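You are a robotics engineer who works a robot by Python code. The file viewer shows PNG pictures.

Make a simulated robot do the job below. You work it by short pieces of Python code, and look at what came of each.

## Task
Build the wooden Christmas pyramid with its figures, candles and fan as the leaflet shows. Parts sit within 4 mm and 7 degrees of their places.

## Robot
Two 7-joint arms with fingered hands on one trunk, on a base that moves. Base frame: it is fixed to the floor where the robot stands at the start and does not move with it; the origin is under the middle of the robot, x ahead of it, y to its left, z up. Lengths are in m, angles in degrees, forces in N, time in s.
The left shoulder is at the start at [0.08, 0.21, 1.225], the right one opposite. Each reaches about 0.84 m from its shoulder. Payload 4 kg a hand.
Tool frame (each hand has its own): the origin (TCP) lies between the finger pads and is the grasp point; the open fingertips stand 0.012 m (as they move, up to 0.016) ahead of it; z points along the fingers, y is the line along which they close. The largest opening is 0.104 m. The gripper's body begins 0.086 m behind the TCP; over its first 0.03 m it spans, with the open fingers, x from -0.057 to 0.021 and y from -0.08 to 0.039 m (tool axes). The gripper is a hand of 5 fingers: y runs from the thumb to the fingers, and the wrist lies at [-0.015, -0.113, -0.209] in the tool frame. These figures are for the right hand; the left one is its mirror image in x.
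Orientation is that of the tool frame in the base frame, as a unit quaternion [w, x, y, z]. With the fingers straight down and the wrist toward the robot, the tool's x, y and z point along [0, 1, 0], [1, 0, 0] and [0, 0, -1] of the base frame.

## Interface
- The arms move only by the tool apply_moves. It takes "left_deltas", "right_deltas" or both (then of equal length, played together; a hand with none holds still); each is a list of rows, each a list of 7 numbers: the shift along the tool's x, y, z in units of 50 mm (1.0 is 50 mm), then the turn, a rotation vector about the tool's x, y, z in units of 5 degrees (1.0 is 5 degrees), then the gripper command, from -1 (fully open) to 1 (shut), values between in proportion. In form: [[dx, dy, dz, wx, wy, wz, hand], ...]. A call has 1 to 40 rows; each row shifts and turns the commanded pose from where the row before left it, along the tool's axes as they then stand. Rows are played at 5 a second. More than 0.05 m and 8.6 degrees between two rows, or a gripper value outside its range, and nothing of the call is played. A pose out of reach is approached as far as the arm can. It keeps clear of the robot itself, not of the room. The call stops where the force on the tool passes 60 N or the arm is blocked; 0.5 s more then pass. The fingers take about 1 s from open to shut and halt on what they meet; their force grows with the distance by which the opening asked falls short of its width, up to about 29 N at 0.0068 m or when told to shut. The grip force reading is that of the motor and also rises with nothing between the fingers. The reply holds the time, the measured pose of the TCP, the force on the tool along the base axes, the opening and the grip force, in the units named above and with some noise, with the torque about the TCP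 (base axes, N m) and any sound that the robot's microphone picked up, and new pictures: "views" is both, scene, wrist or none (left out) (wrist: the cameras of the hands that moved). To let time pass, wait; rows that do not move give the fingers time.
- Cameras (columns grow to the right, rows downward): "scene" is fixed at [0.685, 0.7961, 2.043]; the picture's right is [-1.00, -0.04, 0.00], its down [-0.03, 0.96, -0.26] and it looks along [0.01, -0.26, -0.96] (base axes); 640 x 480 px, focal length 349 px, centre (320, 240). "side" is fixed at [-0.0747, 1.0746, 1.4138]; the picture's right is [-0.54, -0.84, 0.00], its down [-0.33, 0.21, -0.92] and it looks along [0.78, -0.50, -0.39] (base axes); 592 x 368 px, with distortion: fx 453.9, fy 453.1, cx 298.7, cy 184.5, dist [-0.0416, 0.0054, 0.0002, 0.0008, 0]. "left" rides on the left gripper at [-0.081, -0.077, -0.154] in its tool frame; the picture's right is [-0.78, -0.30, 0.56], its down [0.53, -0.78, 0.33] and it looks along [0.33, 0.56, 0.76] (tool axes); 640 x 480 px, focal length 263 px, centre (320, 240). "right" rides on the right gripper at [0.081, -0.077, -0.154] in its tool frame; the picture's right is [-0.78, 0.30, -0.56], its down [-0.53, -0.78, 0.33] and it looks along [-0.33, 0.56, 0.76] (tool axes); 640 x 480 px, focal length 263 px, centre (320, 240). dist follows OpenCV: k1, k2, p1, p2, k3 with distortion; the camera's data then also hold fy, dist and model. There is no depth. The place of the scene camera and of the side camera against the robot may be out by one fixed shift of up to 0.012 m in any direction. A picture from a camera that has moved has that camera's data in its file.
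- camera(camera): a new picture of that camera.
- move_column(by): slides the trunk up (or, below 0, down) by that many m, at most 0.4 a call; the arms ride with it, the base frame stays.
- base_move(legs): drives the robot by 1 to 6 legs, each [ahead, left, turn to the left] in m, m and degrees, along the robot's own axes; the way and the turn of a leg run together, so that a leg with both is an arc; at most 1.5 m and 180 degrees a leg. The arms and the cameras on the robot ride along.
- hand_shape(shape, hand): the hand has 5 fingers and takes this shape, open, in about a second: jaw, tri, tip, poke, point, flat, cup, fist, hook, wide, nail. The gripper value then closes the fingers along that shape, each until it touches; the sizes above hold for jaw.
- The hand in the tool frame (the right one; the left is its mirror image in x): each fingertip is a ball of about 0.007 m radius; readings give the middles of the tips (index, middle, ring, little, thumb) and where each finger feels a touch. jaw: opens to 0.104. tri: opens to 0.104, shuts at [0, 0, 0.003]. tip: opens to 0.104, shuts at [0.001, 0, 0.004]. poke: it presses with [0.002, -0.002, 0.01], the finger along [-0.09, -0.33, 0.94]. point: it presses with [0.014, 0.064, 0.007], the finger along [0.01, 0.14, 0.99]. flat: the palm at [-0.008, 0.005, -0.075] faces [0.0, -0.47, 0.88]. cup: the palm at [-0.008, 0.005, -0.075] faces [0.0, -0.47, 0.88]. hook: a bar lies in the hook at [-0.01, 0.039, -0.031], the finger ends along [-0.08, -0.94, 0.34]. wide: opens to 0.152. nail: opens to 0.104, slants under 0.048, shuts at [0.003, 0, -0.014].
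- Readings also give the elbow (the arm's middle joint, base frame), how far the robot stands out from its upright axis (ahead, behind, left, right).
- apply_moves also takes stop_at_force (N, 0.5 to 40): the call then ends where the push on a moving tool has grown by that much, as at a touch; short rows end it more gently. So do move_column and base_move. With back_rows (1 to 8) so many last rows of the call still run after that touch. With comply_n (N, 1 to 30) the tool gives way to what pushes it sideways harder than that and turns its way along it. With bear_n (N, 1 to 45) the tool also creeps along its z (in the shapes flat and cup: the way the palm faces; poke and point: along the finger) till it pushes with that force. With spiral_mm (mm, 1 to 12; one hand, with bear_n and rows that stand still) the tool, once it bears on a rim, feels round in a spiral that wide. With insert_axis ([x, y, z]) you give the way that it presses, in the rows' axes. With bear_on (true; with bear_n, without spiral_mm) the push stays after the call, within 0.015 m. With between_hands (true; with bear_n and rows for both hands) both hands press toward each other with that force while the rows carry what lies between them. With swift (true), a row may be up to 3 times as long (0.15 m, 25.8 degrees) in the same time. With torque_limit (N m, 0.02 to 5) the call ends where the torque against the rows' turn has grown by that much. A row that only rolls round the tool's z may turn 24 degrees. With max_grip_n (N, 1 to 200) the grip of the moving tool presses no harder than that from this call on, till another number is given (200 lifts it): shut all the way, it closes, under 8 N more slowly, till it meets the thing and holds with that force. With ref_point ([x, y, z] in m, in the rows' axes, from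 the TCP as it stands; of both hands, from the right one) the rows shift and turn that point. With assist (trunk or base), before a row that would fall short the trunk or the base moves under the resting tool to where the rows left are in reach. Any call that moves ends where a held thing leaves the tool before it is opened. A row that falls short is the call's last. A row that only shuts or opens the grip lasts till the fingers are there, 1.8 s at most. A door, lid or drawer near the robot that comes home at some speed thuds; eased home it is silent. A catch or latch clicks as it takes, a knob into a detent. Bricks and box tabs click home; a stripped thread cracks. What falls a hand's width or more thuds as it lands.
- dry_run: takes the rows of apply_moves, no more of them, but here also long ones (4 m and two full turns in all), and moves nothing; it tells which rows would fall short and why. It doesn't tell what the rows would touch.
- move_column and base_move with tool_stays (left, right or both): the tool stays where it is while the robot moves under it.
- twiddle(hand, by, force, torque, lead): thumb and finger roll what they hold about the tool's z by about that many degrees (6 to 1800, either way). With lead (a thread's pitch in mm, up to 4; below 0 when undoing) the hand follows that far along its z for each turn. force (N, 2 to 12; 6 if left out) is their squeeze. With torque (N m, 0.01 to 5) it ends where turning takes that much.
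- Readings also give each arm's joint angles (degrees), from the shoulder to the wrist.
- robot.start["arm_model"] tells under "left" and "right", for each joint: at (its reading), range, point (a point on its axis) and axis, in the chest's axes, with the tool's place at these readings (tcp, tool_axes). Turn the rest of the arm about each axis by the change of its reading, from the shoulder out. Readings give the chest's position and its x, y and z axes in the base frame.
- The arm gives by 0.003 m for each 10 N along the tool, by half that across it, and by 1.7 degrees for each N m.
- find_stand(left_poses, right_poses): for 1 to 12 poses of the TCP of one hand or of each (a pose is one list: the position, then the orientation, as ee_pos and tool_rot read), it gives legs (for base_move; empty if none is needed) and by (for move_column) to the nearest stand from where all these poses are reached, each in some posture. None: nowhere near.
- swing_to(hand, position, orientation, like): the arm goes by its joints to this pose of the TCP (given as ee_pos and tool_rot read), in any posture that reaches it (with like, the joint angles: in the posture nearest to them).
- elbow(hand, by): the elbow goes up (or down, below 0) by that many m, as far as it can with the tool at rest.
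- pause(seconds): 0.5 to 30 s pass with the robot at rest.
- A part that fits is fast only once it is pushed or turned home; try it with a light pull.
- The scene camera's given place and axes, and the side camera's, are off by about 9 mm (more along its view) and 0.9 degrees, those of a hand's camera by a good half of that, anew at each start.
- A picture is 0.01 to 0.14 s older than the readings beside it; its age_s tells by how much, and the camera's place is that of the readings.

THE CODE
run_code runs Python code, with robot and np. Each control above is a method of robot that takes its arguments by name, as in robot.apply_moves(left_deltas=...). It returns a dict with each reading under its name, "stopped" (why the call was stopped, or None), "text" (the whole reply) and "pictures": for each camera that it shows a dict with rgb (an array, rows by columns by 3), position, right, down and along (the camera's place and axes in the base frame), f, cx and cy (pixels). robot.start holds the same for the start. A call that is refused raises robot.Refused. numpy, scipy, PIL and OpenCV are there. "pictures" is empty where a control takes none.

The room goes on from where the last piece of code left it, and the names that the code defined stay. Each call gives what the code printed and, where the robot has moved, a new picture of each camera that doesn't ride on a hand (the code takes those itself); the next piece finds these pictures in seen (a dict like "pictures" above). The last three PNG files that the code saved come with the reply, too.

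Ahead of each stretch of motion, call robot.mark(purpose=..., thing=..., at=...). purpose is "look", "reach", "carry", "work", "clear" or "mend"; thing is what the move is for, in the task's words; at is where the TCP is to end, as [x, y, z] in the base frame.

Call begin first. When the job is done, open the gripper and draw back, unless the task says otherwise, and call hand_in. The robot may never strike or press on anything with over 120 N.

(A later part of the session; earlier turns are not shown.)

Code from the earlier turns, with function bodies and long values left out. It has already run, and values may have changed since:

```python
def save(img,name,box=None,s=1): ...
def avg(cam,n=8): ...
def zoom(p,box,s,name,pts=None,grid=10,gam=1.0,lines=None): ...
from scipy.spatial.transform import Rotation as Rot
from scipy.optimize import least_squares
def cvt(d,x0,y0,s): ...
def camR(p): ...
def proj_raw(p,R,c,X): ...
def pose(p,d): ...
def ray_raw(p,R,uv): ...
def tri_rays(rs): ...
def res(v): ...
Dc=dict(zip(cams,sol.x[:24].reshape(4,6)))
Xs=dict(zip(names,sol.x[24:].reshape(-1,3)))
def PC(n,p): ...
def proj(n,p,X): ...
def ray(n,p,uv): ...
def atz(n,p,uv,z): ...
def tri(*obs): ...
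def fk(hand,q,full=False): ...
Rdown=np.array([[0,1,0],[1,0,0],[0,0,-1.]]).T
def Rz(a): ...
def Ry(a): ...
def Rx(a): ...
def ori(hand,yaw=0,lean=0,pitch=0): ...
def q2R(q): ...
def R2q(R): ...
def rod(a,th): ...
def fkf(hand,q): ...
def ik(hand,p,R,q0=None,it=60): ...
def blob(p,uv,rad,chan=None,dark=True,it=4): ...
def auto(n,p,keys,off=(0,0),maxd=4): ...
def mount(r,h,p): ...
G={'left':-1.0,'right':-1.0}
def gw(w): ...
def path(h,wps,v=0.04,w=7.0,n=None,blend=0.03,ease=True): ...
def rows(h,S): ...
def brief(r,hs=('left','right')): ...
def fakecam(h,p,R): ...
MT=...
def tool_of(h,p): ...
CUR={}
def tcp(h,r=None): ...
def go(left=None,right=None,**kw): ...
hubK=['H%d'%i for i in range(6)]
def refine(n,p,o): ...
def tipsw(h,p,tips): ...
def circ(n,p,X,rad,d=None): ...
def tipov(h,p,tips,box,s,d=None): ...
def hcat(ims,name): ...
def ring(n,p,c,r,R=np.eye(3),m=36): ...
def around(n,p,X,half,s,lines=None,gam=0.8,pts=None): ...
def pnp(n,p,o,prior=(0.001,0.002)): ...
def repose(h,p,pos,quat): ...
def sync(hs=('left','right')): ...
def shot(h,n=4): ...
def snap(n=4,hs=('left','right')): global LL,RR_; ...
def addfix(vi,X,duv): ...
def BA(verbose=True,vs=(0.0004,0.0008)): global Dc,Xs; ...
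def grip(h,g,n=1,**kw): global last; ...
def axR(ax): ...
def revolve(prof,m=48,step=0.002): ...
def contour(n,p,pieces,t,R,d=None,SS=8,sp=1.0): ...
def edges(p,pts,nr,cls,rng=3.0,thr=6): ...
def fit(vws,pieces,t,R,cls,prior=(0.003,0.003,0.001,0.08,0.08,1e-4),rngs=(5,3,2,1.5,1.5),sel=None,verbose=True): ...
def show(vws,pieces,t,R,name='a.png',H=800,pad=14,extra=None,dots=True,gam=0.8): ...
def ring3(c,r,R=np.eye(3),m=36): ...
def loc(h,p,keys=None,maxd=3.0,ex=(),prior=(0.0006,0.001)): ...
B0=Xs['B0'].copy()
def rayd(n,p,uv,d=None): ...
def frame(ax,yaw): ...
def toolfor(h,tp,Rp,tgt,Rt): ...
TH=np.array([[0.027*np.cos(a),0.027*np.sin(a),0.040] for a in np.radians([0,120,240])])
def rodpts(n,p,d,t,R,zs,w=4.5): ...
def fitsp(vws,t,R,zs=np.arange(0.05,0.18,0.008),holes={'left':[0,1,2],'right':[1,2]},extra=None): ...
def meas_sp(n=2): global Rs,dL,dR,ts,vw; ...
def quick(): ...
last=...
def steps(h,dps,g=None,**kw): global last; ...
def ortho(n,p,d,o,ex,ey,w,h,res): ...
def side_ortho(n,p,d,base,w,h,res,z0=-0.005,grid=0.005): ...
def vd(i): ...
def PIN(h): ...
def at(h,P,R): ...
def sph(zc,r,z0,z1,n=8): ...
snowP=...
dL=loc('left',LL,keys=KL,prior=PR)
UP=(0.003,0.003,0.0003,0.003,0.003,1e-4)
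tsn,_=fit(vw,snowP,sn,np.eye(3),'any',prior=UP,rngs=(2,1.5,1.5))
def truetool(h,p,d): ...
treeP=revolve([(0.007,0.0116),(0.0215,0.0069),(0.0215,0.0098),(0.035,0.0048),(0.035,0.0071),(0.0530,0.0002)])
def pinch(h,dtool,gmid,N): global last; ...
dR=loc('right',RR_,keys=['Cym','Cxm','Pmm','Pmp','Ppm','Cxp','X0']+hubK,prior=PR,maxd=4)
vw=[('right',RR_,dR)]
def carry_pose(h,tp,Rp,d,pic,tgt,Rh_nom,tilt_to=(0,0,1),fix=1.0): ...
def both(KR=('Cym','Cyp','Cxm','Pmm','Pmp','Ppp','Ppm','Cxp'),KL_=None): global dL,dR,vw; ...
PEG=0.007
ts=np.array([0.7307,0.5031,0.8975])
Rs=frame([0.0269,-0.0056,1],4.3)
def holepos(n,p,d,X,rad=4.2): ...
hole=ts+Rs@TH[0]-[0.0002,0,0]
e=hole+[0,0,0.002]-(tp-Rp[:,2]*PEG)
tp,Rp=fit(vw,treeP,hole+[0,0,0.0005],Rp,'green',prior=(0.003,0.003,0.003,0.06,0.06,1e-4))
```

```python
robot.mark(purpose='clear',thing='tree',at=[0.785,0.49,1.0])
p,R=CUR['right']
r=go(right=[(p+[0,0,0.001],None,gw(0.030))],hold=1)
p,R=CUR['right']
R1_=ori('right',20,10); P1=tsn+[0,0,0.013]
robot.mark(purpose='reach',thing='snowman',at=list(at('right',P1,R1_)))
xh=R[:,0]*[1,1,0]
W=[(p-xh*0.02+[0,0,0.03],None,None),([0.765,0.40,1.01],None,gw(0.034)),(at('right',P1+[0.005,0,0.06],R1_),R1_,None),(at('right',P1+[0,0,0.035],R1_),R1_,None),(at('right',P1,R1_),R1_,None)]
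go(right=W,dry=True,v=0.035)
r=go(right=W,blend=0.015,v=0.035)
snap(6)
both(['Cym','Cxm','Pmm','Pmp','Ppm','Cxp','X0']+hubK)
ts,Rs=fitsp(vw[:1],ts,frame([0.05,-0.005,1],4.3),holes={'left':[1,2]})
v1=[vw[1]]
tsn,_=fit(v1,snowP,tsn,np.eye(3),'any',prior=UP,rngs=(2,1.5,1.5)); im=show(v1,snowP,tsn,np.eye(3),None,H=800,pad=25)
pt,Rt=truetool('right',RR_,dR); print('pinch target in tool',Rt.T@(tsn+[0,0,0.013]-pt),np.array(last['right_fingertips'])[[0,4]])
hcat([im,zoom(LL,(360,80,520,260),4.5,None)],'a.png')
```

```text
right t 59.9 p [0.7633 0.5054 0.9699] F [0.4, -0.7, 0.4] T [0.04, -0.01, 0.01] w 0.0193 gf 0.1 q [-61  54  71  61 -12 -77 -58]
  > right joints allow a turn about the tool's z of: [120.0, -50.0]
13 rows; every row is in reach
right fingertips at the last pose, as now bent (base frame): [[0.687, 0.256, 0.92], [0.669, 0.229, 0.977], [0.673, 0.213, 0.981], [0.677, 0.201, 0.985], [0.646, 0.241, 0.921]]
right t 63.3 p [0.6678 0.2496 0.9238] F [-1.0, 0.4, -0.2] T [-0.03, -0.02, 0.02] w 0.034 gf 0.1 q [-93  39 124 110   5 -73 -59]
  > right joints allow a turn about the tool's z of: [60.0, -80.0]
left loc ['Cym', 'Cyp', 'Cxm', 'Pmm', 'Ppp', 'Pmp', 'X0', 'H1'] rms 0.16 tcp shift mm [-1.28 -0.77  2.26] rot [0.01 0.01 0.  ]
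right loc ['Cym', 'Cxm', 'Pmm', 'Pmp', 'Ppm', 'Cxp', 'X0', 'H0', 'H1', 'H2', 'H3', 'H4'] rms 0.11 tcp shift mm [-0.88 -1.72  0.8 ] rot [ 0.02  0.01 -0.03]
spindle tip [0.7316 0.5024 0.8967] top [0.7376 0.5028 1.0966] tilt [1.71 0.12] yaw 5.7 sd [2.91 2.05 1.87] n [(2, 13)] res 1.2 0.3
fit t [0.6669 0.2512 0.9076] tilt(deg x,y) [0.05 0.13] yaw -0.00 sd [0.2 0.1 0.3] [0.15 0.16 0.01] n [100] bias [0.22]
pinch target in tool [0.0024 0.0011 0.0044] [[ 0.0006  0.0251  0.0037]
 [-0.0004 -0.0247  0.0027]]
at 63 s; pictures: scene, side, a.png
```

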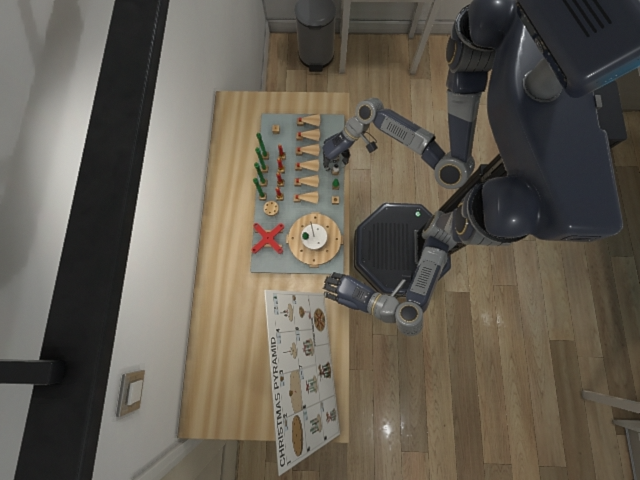

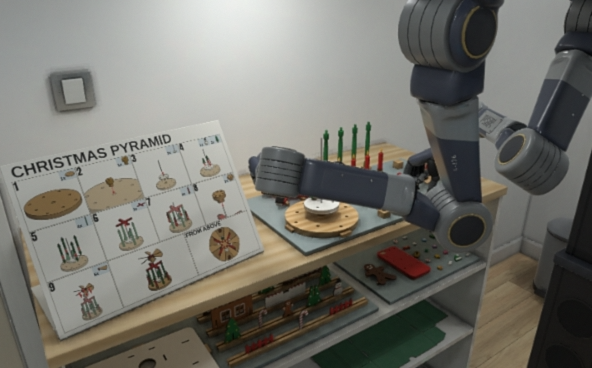

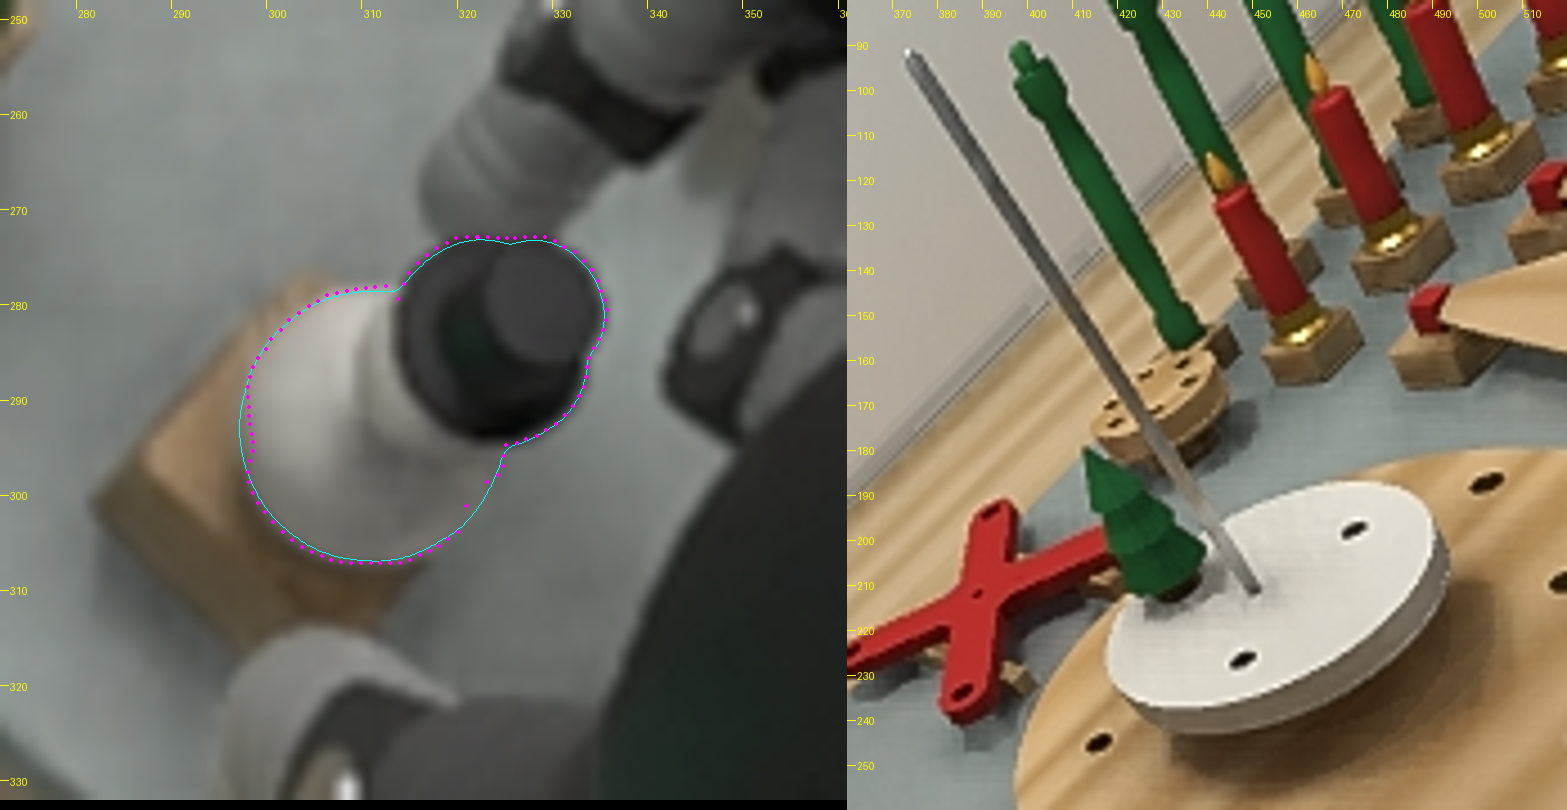

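```python
def pinch(h,dtool,gmid,N):
    global last
    r=robot.apply_moves(**{h+'_deltas':[[*map(float,np.array(dtool)/0.05),0,0,0,gmid],[0,0,0,0,0,0,1.0],[0,0,0,0,0,0,1.0]]},max_grip_n=N); last=r; G[h]=1.0; sync(); brief(r,[h]); print('  tips',np.array(r[h+'_fingertips'])[[0,4]].tolist()); return r
r=pinch('right',[0.0017,0.0006,0.0016],gw(0.028),10)
robot.mark(purpose='carry',thing='snowman',at=[0.720,0.478,0.953])
p,R=CUR['right']
r=go(right=[(p+[0,0,0.014],None,None),(p+[0.008,0,0.035],None,None)],v=0.010,blend=0.005)
snap(4); both(['Cym','Cxm','Pmm','Pmp','Ppm','Cxp','X0']+hubK)
pt,Rt=truetool('right',RR_,dR); v1=[vw[1]]
tp,Rp=fit(v1,snowP,pt+Rt@PIN('right')-[0,0,0.013],np.eye(3),'any',prior=(0.002,0.002,0.001,0.06,0.06,1e-4),rngs=(3,2,1.5,1.5)); show(v1,snowP,tp,Rp,pad=30)
```

```text
right t 65.2 p [0.6671 0.2504 0.9229] F [1.5, 1.1, 0.8] T [0.02, 0.01, -0.01] w 0.0155 gf 10.2 q [-93  39 124 109   5 -73 -59]
  > left_mean force: [0.13, 0.16, -0.19]
  > right_mean force: [1.7, 0.42, 0.83]
  > right_touch: [[0.0013, 0.0089, 0.0055], -, -, -, [0.0, -0.0113, 0.0025]]
  > right joints allow a turn about the tool's z of: [60.0, -80.0]
  tips [[0.0007, 0.0145, 0.0042], [0.0004, -0.0175, 0.0033]]
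right t 66.6 p [0.6752 0.2499 0.9583] F [0.1, 0.1, 0.2] T [0.0, 0.01, 0.01] w 0.0154 gf 9.4 q [-90  40 117 114   1 -78 -54]
  > right_touch: [[0.0009, 0.0088, 0.0047], -, -, -, [-0.0004, -0.0121, 0.0027]]
  > right joints allow a turn about the tool's z of: [60.0, -70.0]
left loc ['Cym', 'Cyp', 'Cxm', 'Pmm', 'Ppp', 'Pmp', 'X0', 'H1'] rms 0.17 tcp shift mm [-1.33 -0.73  2.24] rot [0.01 0.01 0.  ]
right loc ['Cym', 'Cxm', 'Pmm', 'Pmp', 'Ppm', 'Cxp', 'X0', 'H0', 'H1', 'H2', 'H3', 'H4', 'H5'] rms 0.11 tcp shift mm [ 0.21  0.09 -0.08] rot [ 0.01  0.01 -0.03]
fit t [0.6741 0.2507 0.9422] tilt(deg x,y) [1.35 0.27] yaw -0.00 sd [0.53 0.21 0.96] [0.45 0.67 0.01] n [85] bias [-0.22]
at 67 s; pictures: scene, side, a.png
```

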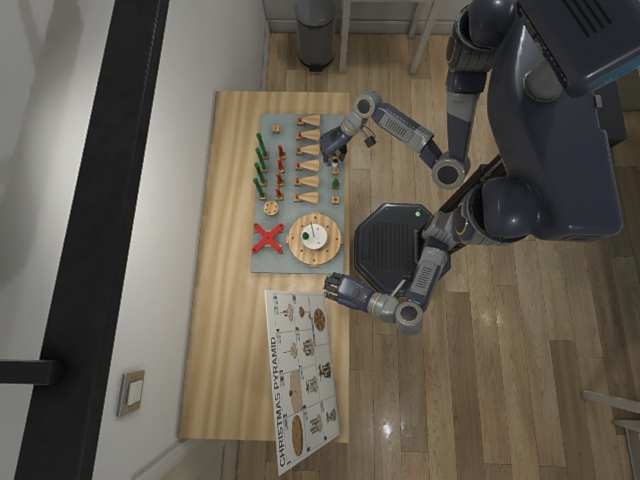

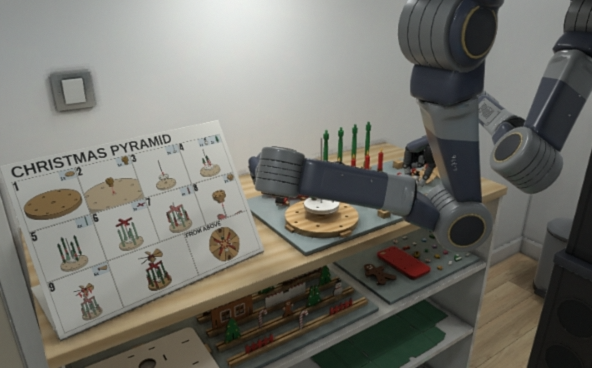

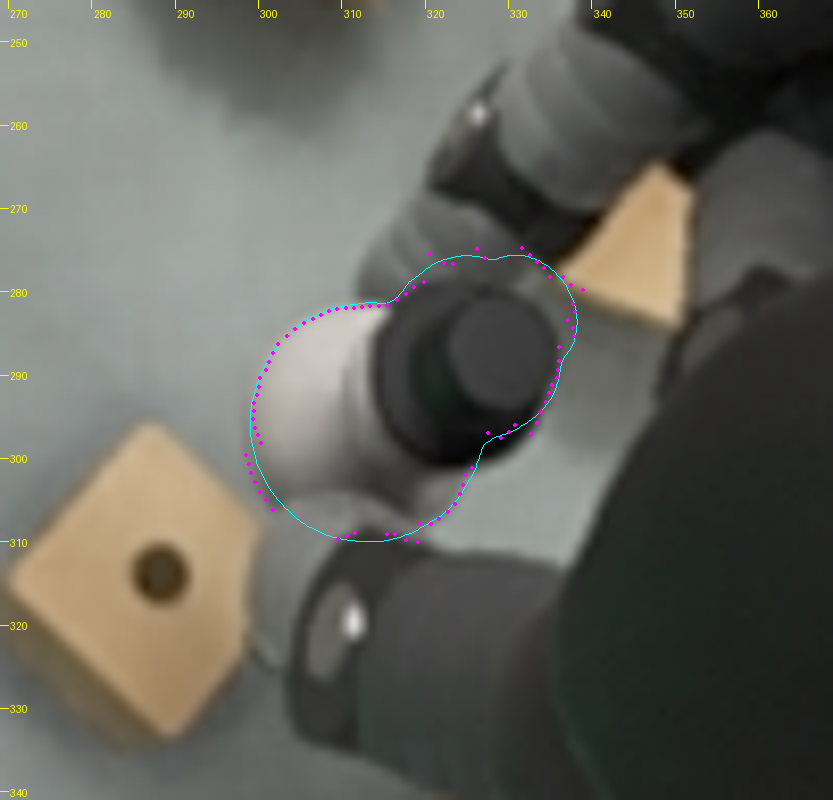

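```python
def ptfit(obs,t,R,prior=(0.002,0.002,0.001,0.2,0.2,1e-4),sg=0.4):
    """obs: list of ((n,p,d),model point,uv)"""
    def P_(x): return t+x[:3],Rot.from_rotvec(x[3:]).as_matrix()@R
    def f(x):
        t2,R2=P_(x); return np.r_[np.concatenate([(proj_raw(p,*pose(p,Dc[n] if d is None else Dc[n]+d),t2+R2@np.array(X))-uv)/sg for (n,p,d),X,uv in obs]),x/np.array(prior)]
    s=least_squares(f,np.zeros(6),x_scale=np.r_[[0.001]*3,[0.02]*3]); t2,R2=P_(s.x)
    print('ptfit',t2,'tilt',np.degrees(R2[:2,2]).round(1),'yaw %.1f'%np.degrees(np.arctan2(R2[1,0],R2[0,0])),'res',(s.fun[:-6]*sg).round(1)); return t2,R2
tp,Rp=ptfit([(v1[0],(0,0,0.041),(329.6,286.8)),(v1[0],(0,0,0.033),(324.3,290.2)),(v1[0],(0,0,0.0095),(312.6,295.5))],tp,np.eye(3))
tp,Rp=fit(v1,snowP,tp,Rp,'any',prior=(0.002,0.002,0.001,0.06,0.06,1e-4),rngs=(1.5,1.5,1.0)); show(v1,snowP,tp,Rp,pad=20)
```

```text
ptfit [0.6747 0.2513 0.9423] tilt [-5.1 -1.5] yaw -0.1 res [-0.2  0.4  0.3 -0.6 -0.1  0.2]
fit t [0.6742 0.251  0.9422] tilt(deg x,y) [-4.13 -0.91] yaw -0.02 sd [0.5  0.2  0.96] [0.37 0.46 0.01] n [90] bias [0.17]
at 67 s; pictures: a.png
```

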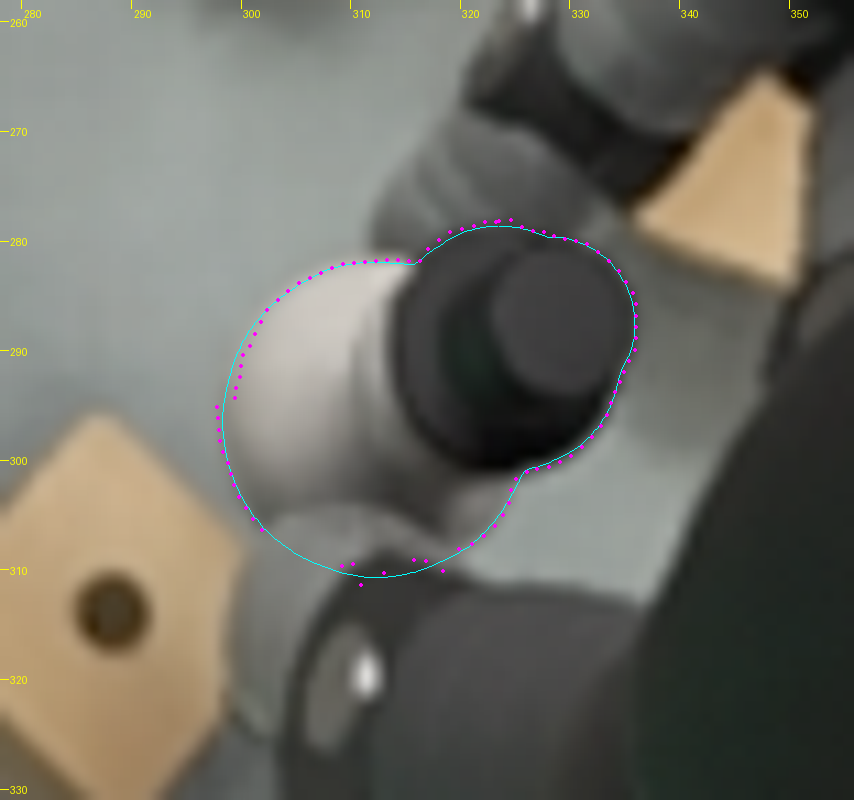

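```python
TIP=np.array([0.7308,0.5033,0.8973])
def fitsp2(vws,R,holes,zs=np.arange(0.06,0.195,0.008),top=None):
    t=TIP.copy(); Rin=R
    for it in range(2):
        D=[]
        for n,p,d in vws:
            ps=pose(p,Dc[n] if d is None else Dc[n]+d); hs=[]
            for i in holes.get(n,[]):
                uv=proj_raw(p,*ps,t+R@TH[i]); rad=0.003*p['f']/np.linalg.norm(t+R@TH[i]-ps[1])*1.25+1.2; b_=blob(p,uv,rad)
                if b_ is not None: hs.append((TH[i],np.array(b_)))
            D.append((p,ps,hs,rodpts(n,p,d,t,R,zs)))
        def P_(x): return t+x[:3],Rot.from_rotvec(x[3:]).as_matrix()@R
        def f(x):
            t2,R2=P_(x); out=[]
            for p,ps,hs,rp in D:
                for X,uv in hs: out+=list((proj_raw(p,*ps,t2+R2@X)-uv)/0.15)
                for z,c,nr in rp: out.append((proj_raw(p,*ps,t2+R2@[0,0,z])-c)@nr/0.4)
            return np.r_[out,(t2-TIP)/[0.0004,0.0004,0.0002],Rot.from_matrix(R2@Rin.T).as_rotvec()/[0.03,0.03,0.1]]
        s=least_squares(f,np.zeros(6),x_scale=0.001,loss='soft_l1'); t,R=P_(s.x)
    print('spindle tip',t,'top',t+R@[0,0,0.2],'tilt',np.degrees(R[:2,2]).round(2),'yaw %.1f'%np.degrees(np.arctan2(R[1,0],R[0,0])),'n',[(len(d[2]),len(d[3])) for d in D],'res',np.abs(s.fun).max().round(1),np.sqrt((s.fun**2).mean()).round(2))
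    return t,R
ts,Rs=fitsp2(vw,Rs,{'left':[1,2],'right':[1,2]})
hole=ts+Rs@TH[2]; print(hole); assert np.linalg.norm(hole-[0.7205,0.4785,0.938])<0.003
pT,RT=carry_pose('right',tp,Rp,dR,RR_,hole+[0,0,0.011],ori('right',8,10),Rs[:,2])
W=[([0.725,0.28,0.98],None,None),([0.722,0.42,0.978],RT,None),(pT+[0,-0.012,0.004],None,None),(pT,RT,None)]
go(right=W,dry=True,v=0.035)
r=go(right=W,v=0.035,blend=0.02)
snap(6); both()
tp,Rp=fit(vw,snowP,hole+[0,0,0.011],Rs,'any',prior=(0.003,0.003,0.002,0.06,0.06,1e-4),rngs=(2.5,2,1.5,1.2)); show(vw,snowP,tp,Rp,pad=25,extra=[ring3(hole,0.003)]); print('err',(tp-Rp[:,2]*PEG-hole)*1000)
```

```text
spindle tip [0.7304 0.5032 0.8975] top [0.7371 0.503  1.0974] tilt [ 1.93 -0.04] yaw 5.9 n [(2, 13), (2, 5)] res 2.0 0.53
[0.7207 0.4785 0.9379]
9 rows; every row is in reach
right fingertips at the last pose, as now bent (base frame): [[0.735, 0.481, 0.959], [0.729, 0.46, 1.019], [0.729, 0.442, 1.023], [0.731, 0.429, 1.026], [0.705, 0.476, 0.963]]
right t 67.9 p [0.7248 0.3093 0.9785] F [-0.2, -0.6, 0.5] T [-0.02, 0.01, 0.01] w 0.0022 gf 0.0 q [-83  45 100 106 -13 -74 -42]
STOPPED: stopped in row 5 (right hand): the held thing left the tool; the commanded pose is now the measured one
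  > right joints allow a turn about the tool's z of: [200.0, -80.0]
  > stopped in row 5 (right hand): the held thing left the tool; the commanded pose is now the measured one
left loc ['Cym', 'Cyp', 'Cxm', 'Pmm', 'Ppp', 'Pmp', 'X0', 'H1', 'H3'] rms 0.17 tcp shift mm [-1.39  0.49  0.74] rot [ 0.02  0.01 -0.  ]
right loc ['Cym', 'Cyp', 'Cxm', 'Pmm', 'Pmp', 'Ppm', 'Cxp'] rms 0.08 tcp shift mm [-0.1  -0.25  0.66] rot [ 0.01 -0.   -0.02]
fit t [0.7192 0.4793 0.9484] tilt(deg x,y) [ 3.64 -0.85] yaw 5.95 sd [0.42 0.29 0.19] [0.67 0.78 0.01] n [44, 49] bias [-0.04 -0.21]
err [-1.9105  0.8541  3.5379]
at 68 s; pictures: scene, side, a.png
```

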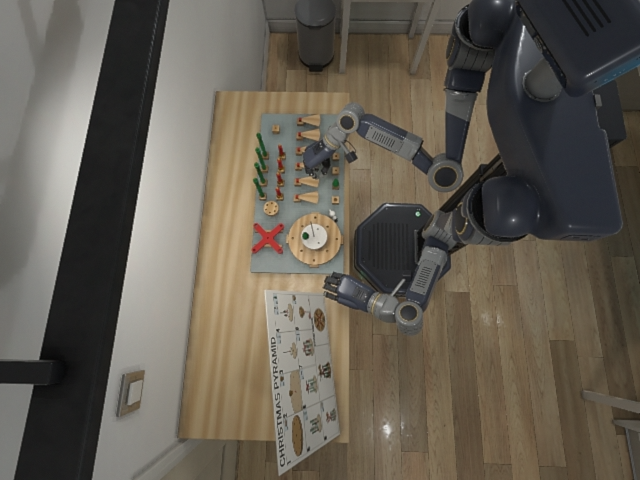

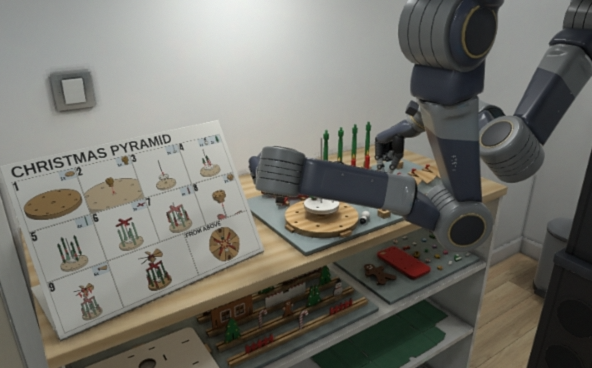

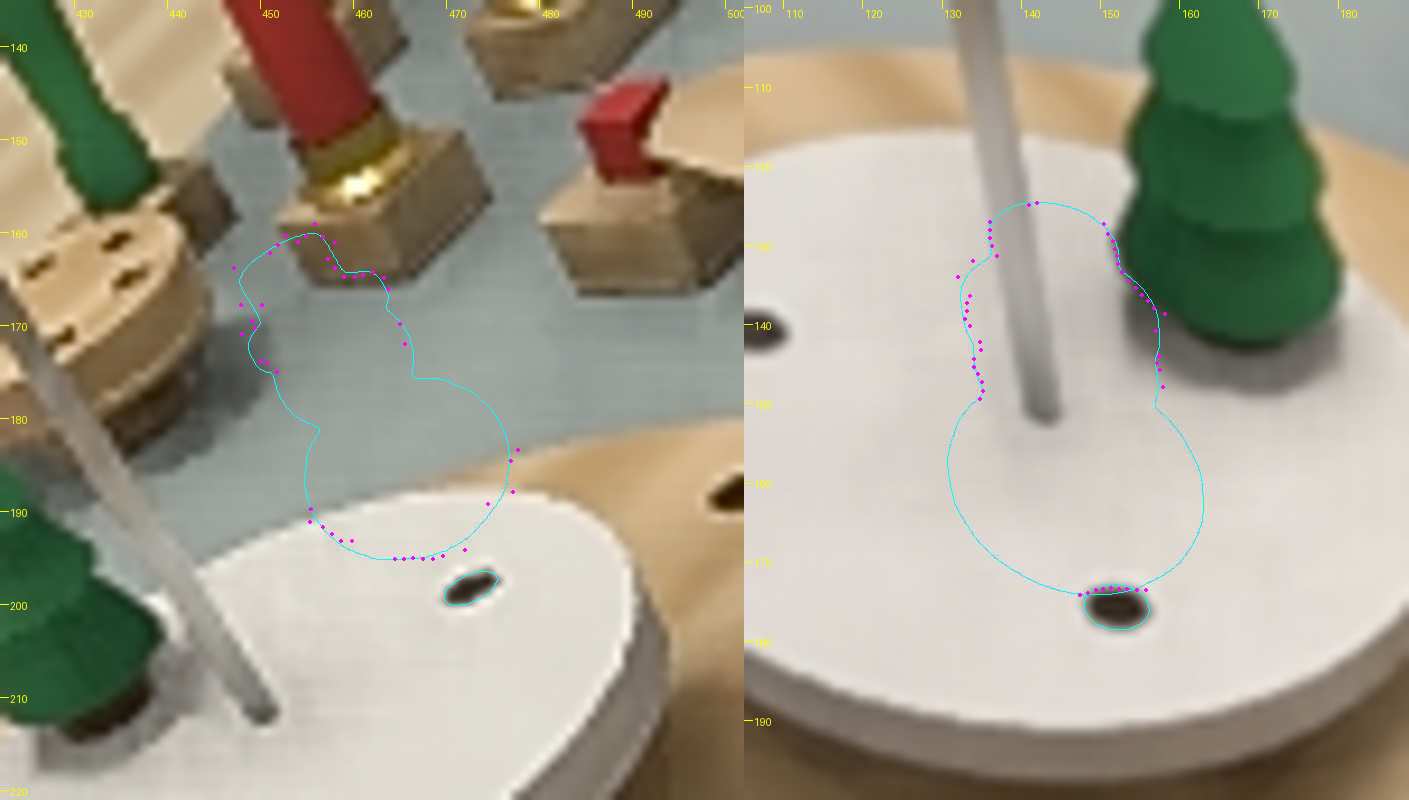

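```python
print(last['text'])
snap(6); SS_,_=avg('scene',8); DD,_=avg('side',8)
save(RR_['rgb'],'a.png',None,2); zoom(LL,(440,40,640,260),6,'b.png'); hcat([zoom(SS_,(280,150,360,250),9,None),zoom(DD,(330,180,410,240),10,None)],'c.png')
```

```text
t: 67.9
left_ee_pos: [0.6576, 0.6629, 1.0313]
left_tool_rot: [0.217, 0.814, 0.52, 0.141]
left_force: [-0.9, 0.1, 0.0]
left_ft_torque: [0.0, -0.01, -0.01]
left_gripper_width: 0.0193
left_gripper_force: 0.0
left_shape: jaw
left_fingertips: [[-0.0063, 0.0181, 0.0035], [0.0113, 0.0165, 0.004], [0.0271, 0.0177, -0.0001], [0.043, 0.02, -0.0124], [-0.0003, -0.0195, 0.0035]]
left_joint angles: [89.5, -8.6, -26.4, 112.0, 63.5, -94.6, -76.8]
left_elbow: [0.3538, 0.5042, 1.0633]
right_ee_pos: [0.7248, 0.3093, 0.9785]
right_tool_rot: [-0.081, 0.59, 0.802, 0.045]
right_force: [-0.2, -0.6, 0.5]
right_ft_torque: [-0.02, 0.01, 0.01]
right_gripper_width: 0.0022
right_gripper_force: 0.0
right_shape: tip
right_fingertips: [[0.0011, 0.0075, 0.0039], [-0.0091, -0.0039, -0.0483], [-0.0251, -0.0073, -0.0566], [-0.0369, -0.0082, -0.0616], [0.0001, -0.0098, 0.0029]]
right_joint angles: [-83.3, 45.3, 99.6, 105.6, -13.4, -73.9, -41.7]
right_elbow: [0.3698, 0.3639, 1.148]
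right joints allow a turn about the tool's z of: [200.0, -80.0]
trunk travel left (down, up): [-0.732, 0.108]
robot x, y, heading: [0.2814, 0.3575, 0.1]
stands out: [0.494, 0.27, 0.462, 0.291]
chest position: [0.2867, 0.3562, 1.357]
chest axes: [[1.0, -0.0023, -0.0019], [0.0023, 1.0, 0.0001], [0.0019, -0.0001, 1.0]]
stopped in row 5 (right hand): the held thing left the tool; the commanded pose is now the measured one
at 68 s; pictures: a.png, b.png, c.png
```

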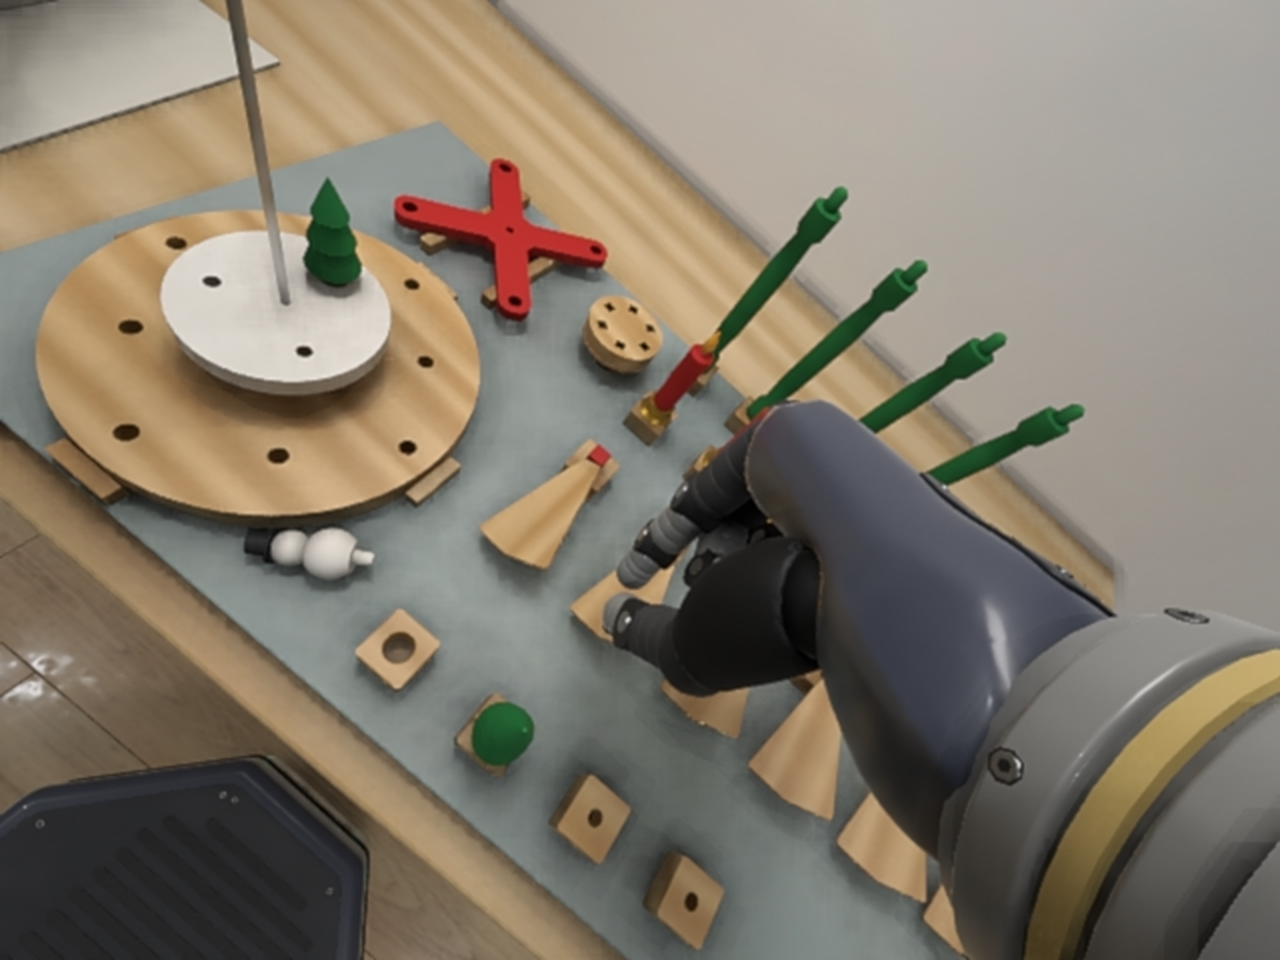

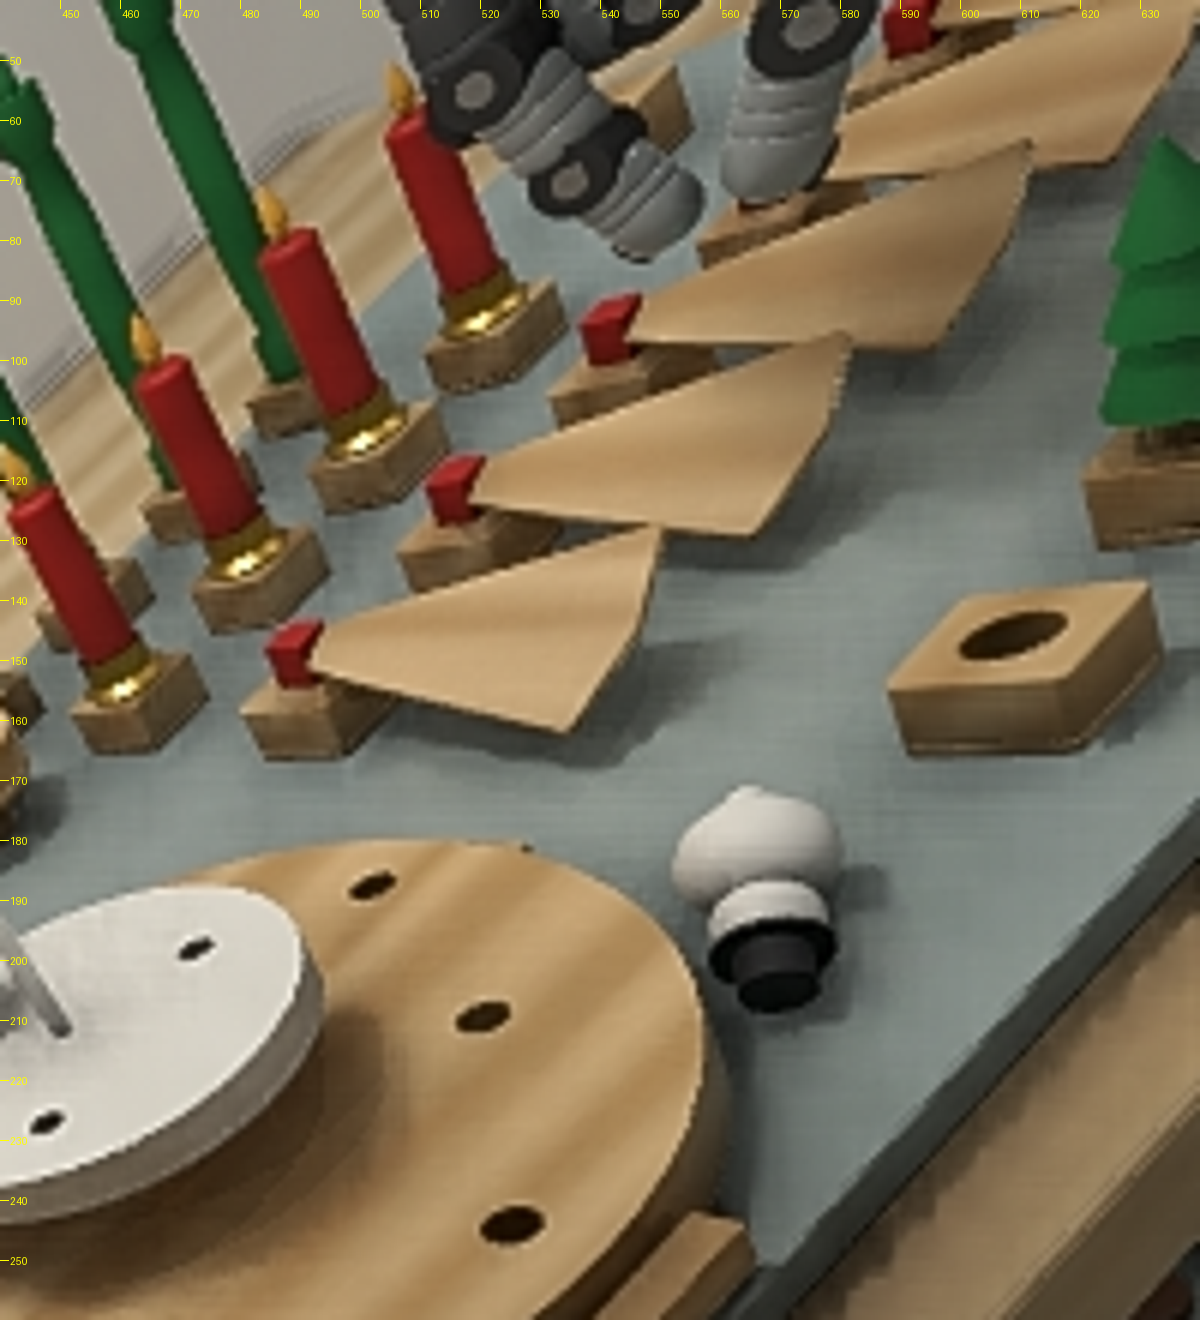

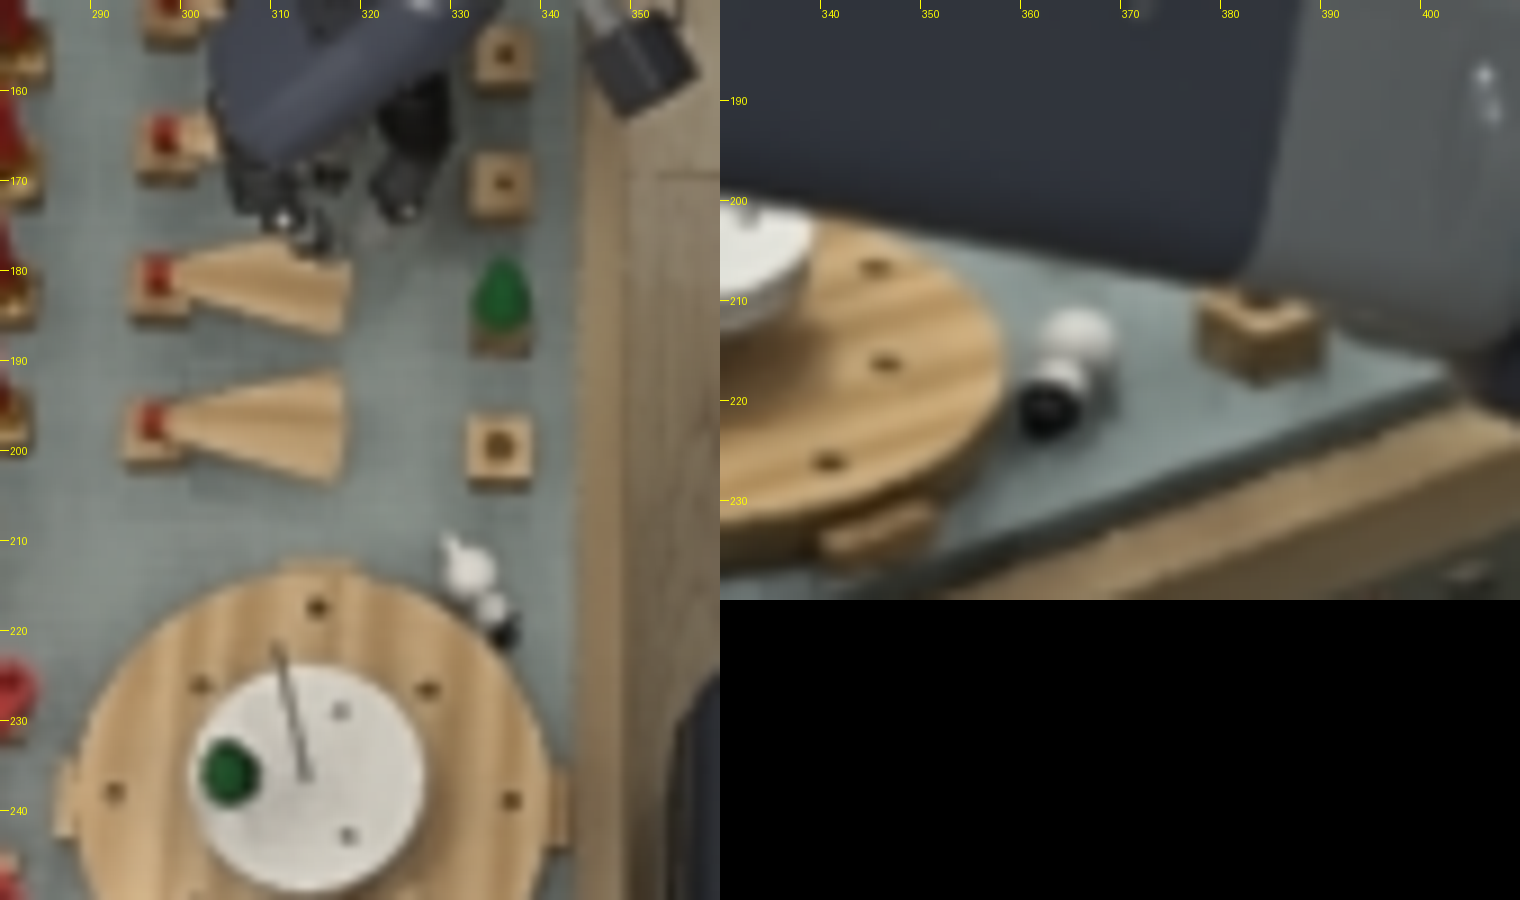

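```python
both(['Cym','Cyp','Cxm','Pmm','Pmp','Ppm','Cxp','X0']+hubK)
snowF=revolve([(-0.007,0.0019),(-0.006,0.0025),(0.0,0.0025)]+sph(0.0095,0.0108,0.0,0.019)+sph(0.0255,0.0073,0.0205,0.031)+[(0.031,0.0076),(0.033,0.0076),(0.033,0.0048),(0.041,0.0048)])
bc=tri_rays([rayd('right',RR_,(165,277),dR),rayd('left',LL,(566.2,181.3),dL)]); ht=tri_rays([rayd('right',RR_,(124.5,271.5),dR),rayd('left',LL,(569.7,205),dL)]); print(bc,ht,np.linalg.norm(ht-bc))
u=(ht-bc)/np.linalg.norm(ht-bc)
tl,Rl=fit(vw,snowF,bc-u*0.0095,axR(u),'any',prior=(0.002,0.002,0.002,0.05,0.05,0.05),rngs=(2,1.5,1.2)); u=Rl[:,2]; print('axis',u,np.degrees(np.arctan2(u[1],u[0])),np.degrees(np.arcsin(u[2])))
tpl,_=fit([vw[1]],revolve([(-0.0165,0.085),(0,0.085)],m=180,step=0.02),B0,np.eye(3),'any',prior=(0.002,0.002,0.0001,1e-4,1e-4,1e-4),rngs=(3,2,1.5))
show(vw,snowF,tl,Rl,pad=22,dots=False,extra=[ring3(B0,0.085,m=180)])
for z in (-0.007,0,0.0095,0.021,0.033,0.041,0.051): X=tl+u*z; print(z,X,'gap',np.linalg.norm(X[:2]-B0[:2])-0.085)
zoom(RR_,(220,205,400,420),5,'b.png',{k:proj_raw(RR_,*pose(RR_,Dc['right']+dR),Xs[k]) for k in Xs if k[0] in 'bk'})
```

```text
left loc ['Cym', 'Cyp', 'Cxm', 'Pmm', 'Ppp', 'Pmp', 'X0', 'H1', 'H3'] rms 0.17 tcp shift mm [-1.4   0.49  0.75] rot [0.02 0.01 0.  ]
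right loc ['Cym', 'Cyp', 'Cxm', 'Pmm', 'Pmp', 'Ppm', 'Cxp', 'X0', 'H0', 'H1', 'H2', 'H3', 'H4', 'H5'] rms 0.10 tcp shift mm [-0.12 -0.3   0.81] rot [-0.   -0.01 -0.02]
[0.6741 0.4115 0.9051] [0.6573 0.4382 0.8991] 0.0321200302391188
fit t [0.6799 0.4041 0.9041] tilt(deg x,y) [-30.91  47.53] yaw 38.19 sd [0.1  0.08 0.22] [1.13 1.62 0.38] n [100, 141] bias [0.17 0.2 ]
axis [-0.5395  0.8295 -0.1447] 123.03891452088382 -8.319179042154968
fit t [0.7318 0.5059 0.9075] tilt(deg x,y) [0. 0.] yaw 0.00 sd [0.1 0.1 0.1] [0.01 0.01 0.01] n [350] bias [0.26]
-0.007 [0.6837 0.3983 0.9051] gap 0.02956065862754656
0 [0.6799 0.4041 0.9041] gap 0.025949253225430194
0.0095 [0.6748 0.412  0.9027] gap 0.021573625744889732
0.021 [0.6686 0.4215 0.9011] gap 0.01718710384662718
0.033 [0.6621 0.4315 0.8993] gap 0.013806642818637221
0.041 [0.6578 0.4381 0.8982] gap 0.012295608677842407
0.051 [0.6524 0.4464 0.8967] gap 0.011292630925154354
at 68 s; pictures: a.png, b.png
```

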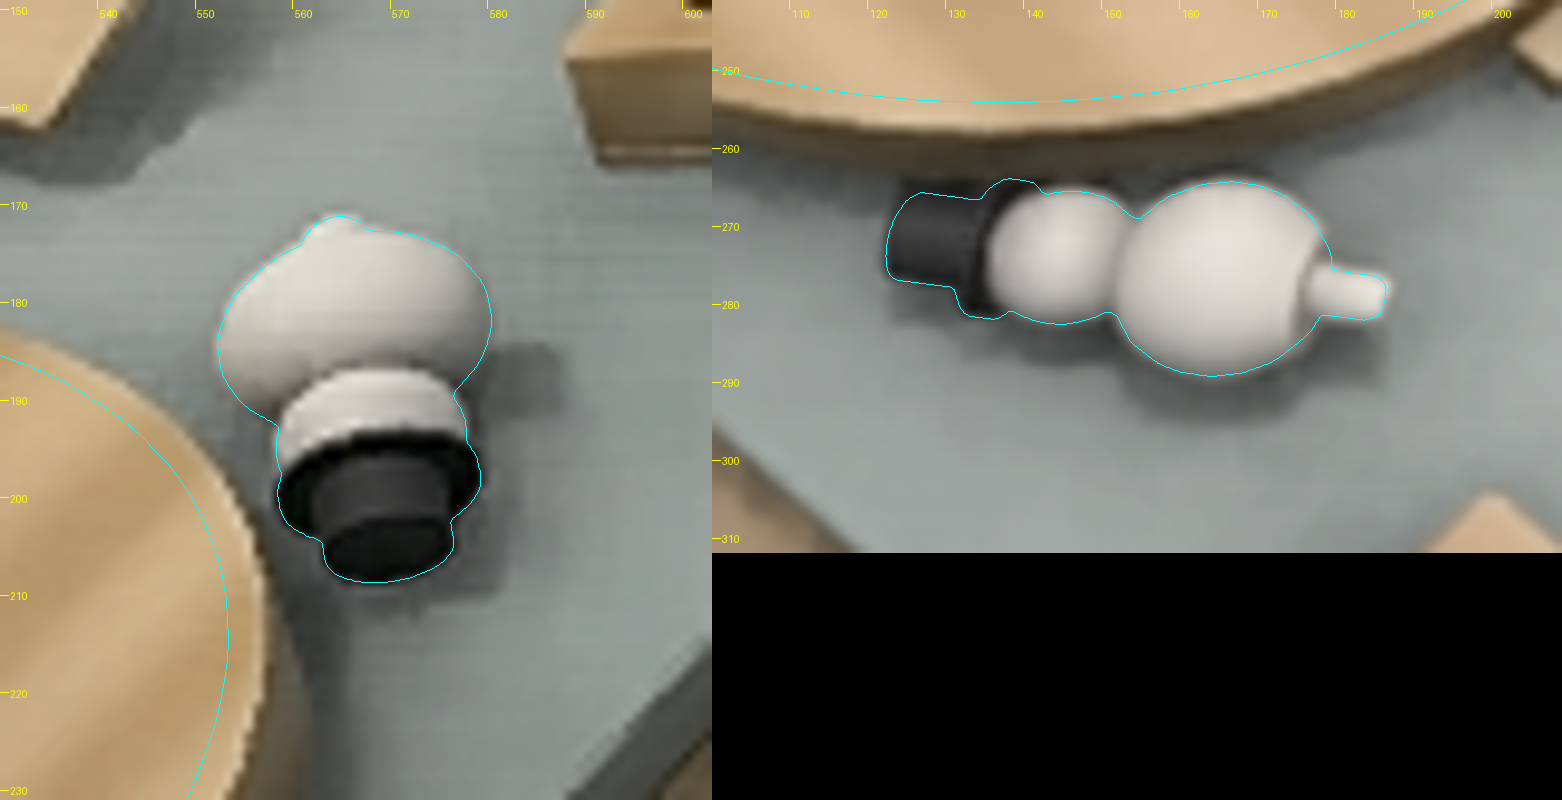

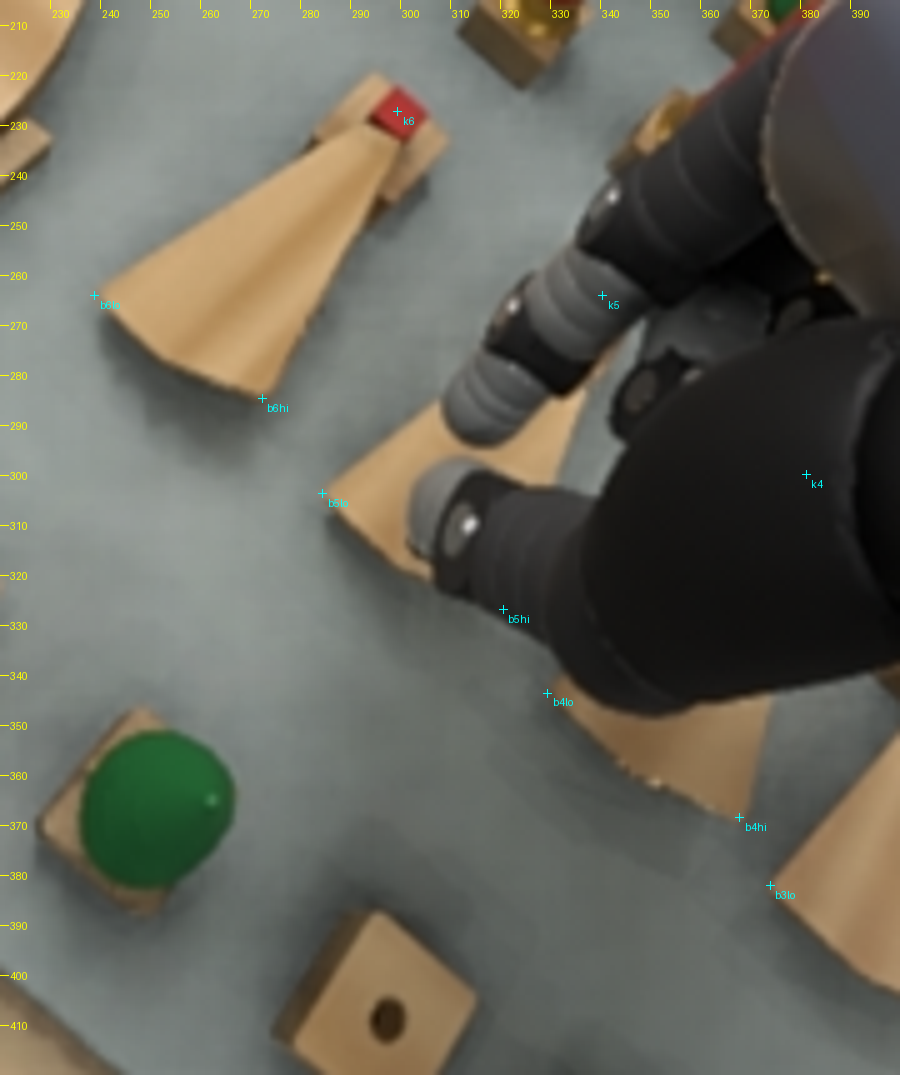

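```python
chest=np.array(last['chest position']); q=np.array(last['right_joint angles'])
def ori2(h,yaw,lean,pitch):
    s=1 if h=='right' else -1
    return Rz(yaw)@Rdown@Rx(pitch)@Ry(s*lean)
for nm,P_,R in [('A',(0.670,0.418,0.903),ori2('right',124.4,-10,4.7)),('A2',(0.70,0.30,0.94),ori2('right',110,-10,4.7)),('B',(0.68,0.115,0.903),ori2('right',124,-10,4.7)),('B2',(0.68,0.115,0.903),ori2('right',105,-10,4.7)),('C',(0.68,0.115,0.901),ori('right',34,-43)),('C2',(0.68,0.115,0.901),ori('right',15,-43)),('D',(0.7207,0.4785,0.959),ori('right',10,55)),('D2',(0.7207,0.4785,0.959),ori('right',-10,55))]:
    q,e,mg,pts=ik('right',np.array(P_)-chest,R,q); print(nm,q.round(),round(e,4),round(mg),'elbow',(pts[3]+chest).round(2),'wrist',(pts[5]+chest).round(2),'cam',(np.array(P_)+R@MT['right'][0]).round(3))
RA=ori2('right',124.4,-10,4.7); M=np.array([0.6701,0.4178,0.903])
PL=np.array([0.0003,-0.0003,0.0035])
W=[([0.69,0.39,0.99],ori2('right',100,-5,2),gw(0.054)),(M+[0,0,0.06]-RA@PL,RA,None),(M+[0,0,0.018]-RA@PL,RA,None)]
go(right=W,dry=True,w=8)
```

```text
A [ -52.   24.   35.   74.   20.  -95. -107.] 0.0 20 elbow [0.42 0.24 1.08] wrist [0.71 0.33 1.12] cam [0.619 0.304 1.047]
A2 [ -24.   17.   19.   87.   29. -102. -101.] 0.0 13 elbow [0.43 0.18 1.07] wrist [0.71 0.2  1.16] cam [0.622 0.202 1.084]
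B [  38.   20.  -26.   78.   39. -112. -133.] 0.0 3 elbow [0.43 0.08 1.07] wrist [0.72 0.02 1.12] cam [0.628 0.001 1.047]
B2 [  61.   19.  -51.   84.   48. -101. -114.] 0.0 14 elbow [0.39 0.06 1.07] wrist [0.68 0.02 1.12] cam [0.594 0.024 1.047]
C [ 49. -34. -28. 106.  11. -25. -89.] 0.0 32 elbow [0.24 0.28 1.12] wrist [0.51 0.16 1.06] cam [0.524 0.209 0.959]
C2 [ 71. -44. -43. 102. -35. -16. -52.] 0.0 22 elbow [0.28 0.35 1.15] wrist [0.54 0.21 1.06] cam [0.563 0.254 0.959]
D [ 88. -26. -88.  83.  36. -55. -12.] 0.0 19 elbow [0.34 0.28 1.09] wrist [0.64 0.28 1.07] cam [0.659 0.386 1.114]
D2 [ 62. -25. -75.  89.  20. -29.  16.] 0.0 41 elbow [0.29 0.25 1.09] wrist [0.58 0.32 1.07] cam [0.631 0.413 1.114]
16 rows; every row is in reach
right fingertips at the last pose, as now bent (base frame): [[0.665, 0.423, 0.92], [0.669, 0.418, 0.973], [0.682, 0.425, 0.984], [0.691, 0.43, 0.992], [0.675, 0.41, 0.922]]
at 68 s; pictures: scene, side
```

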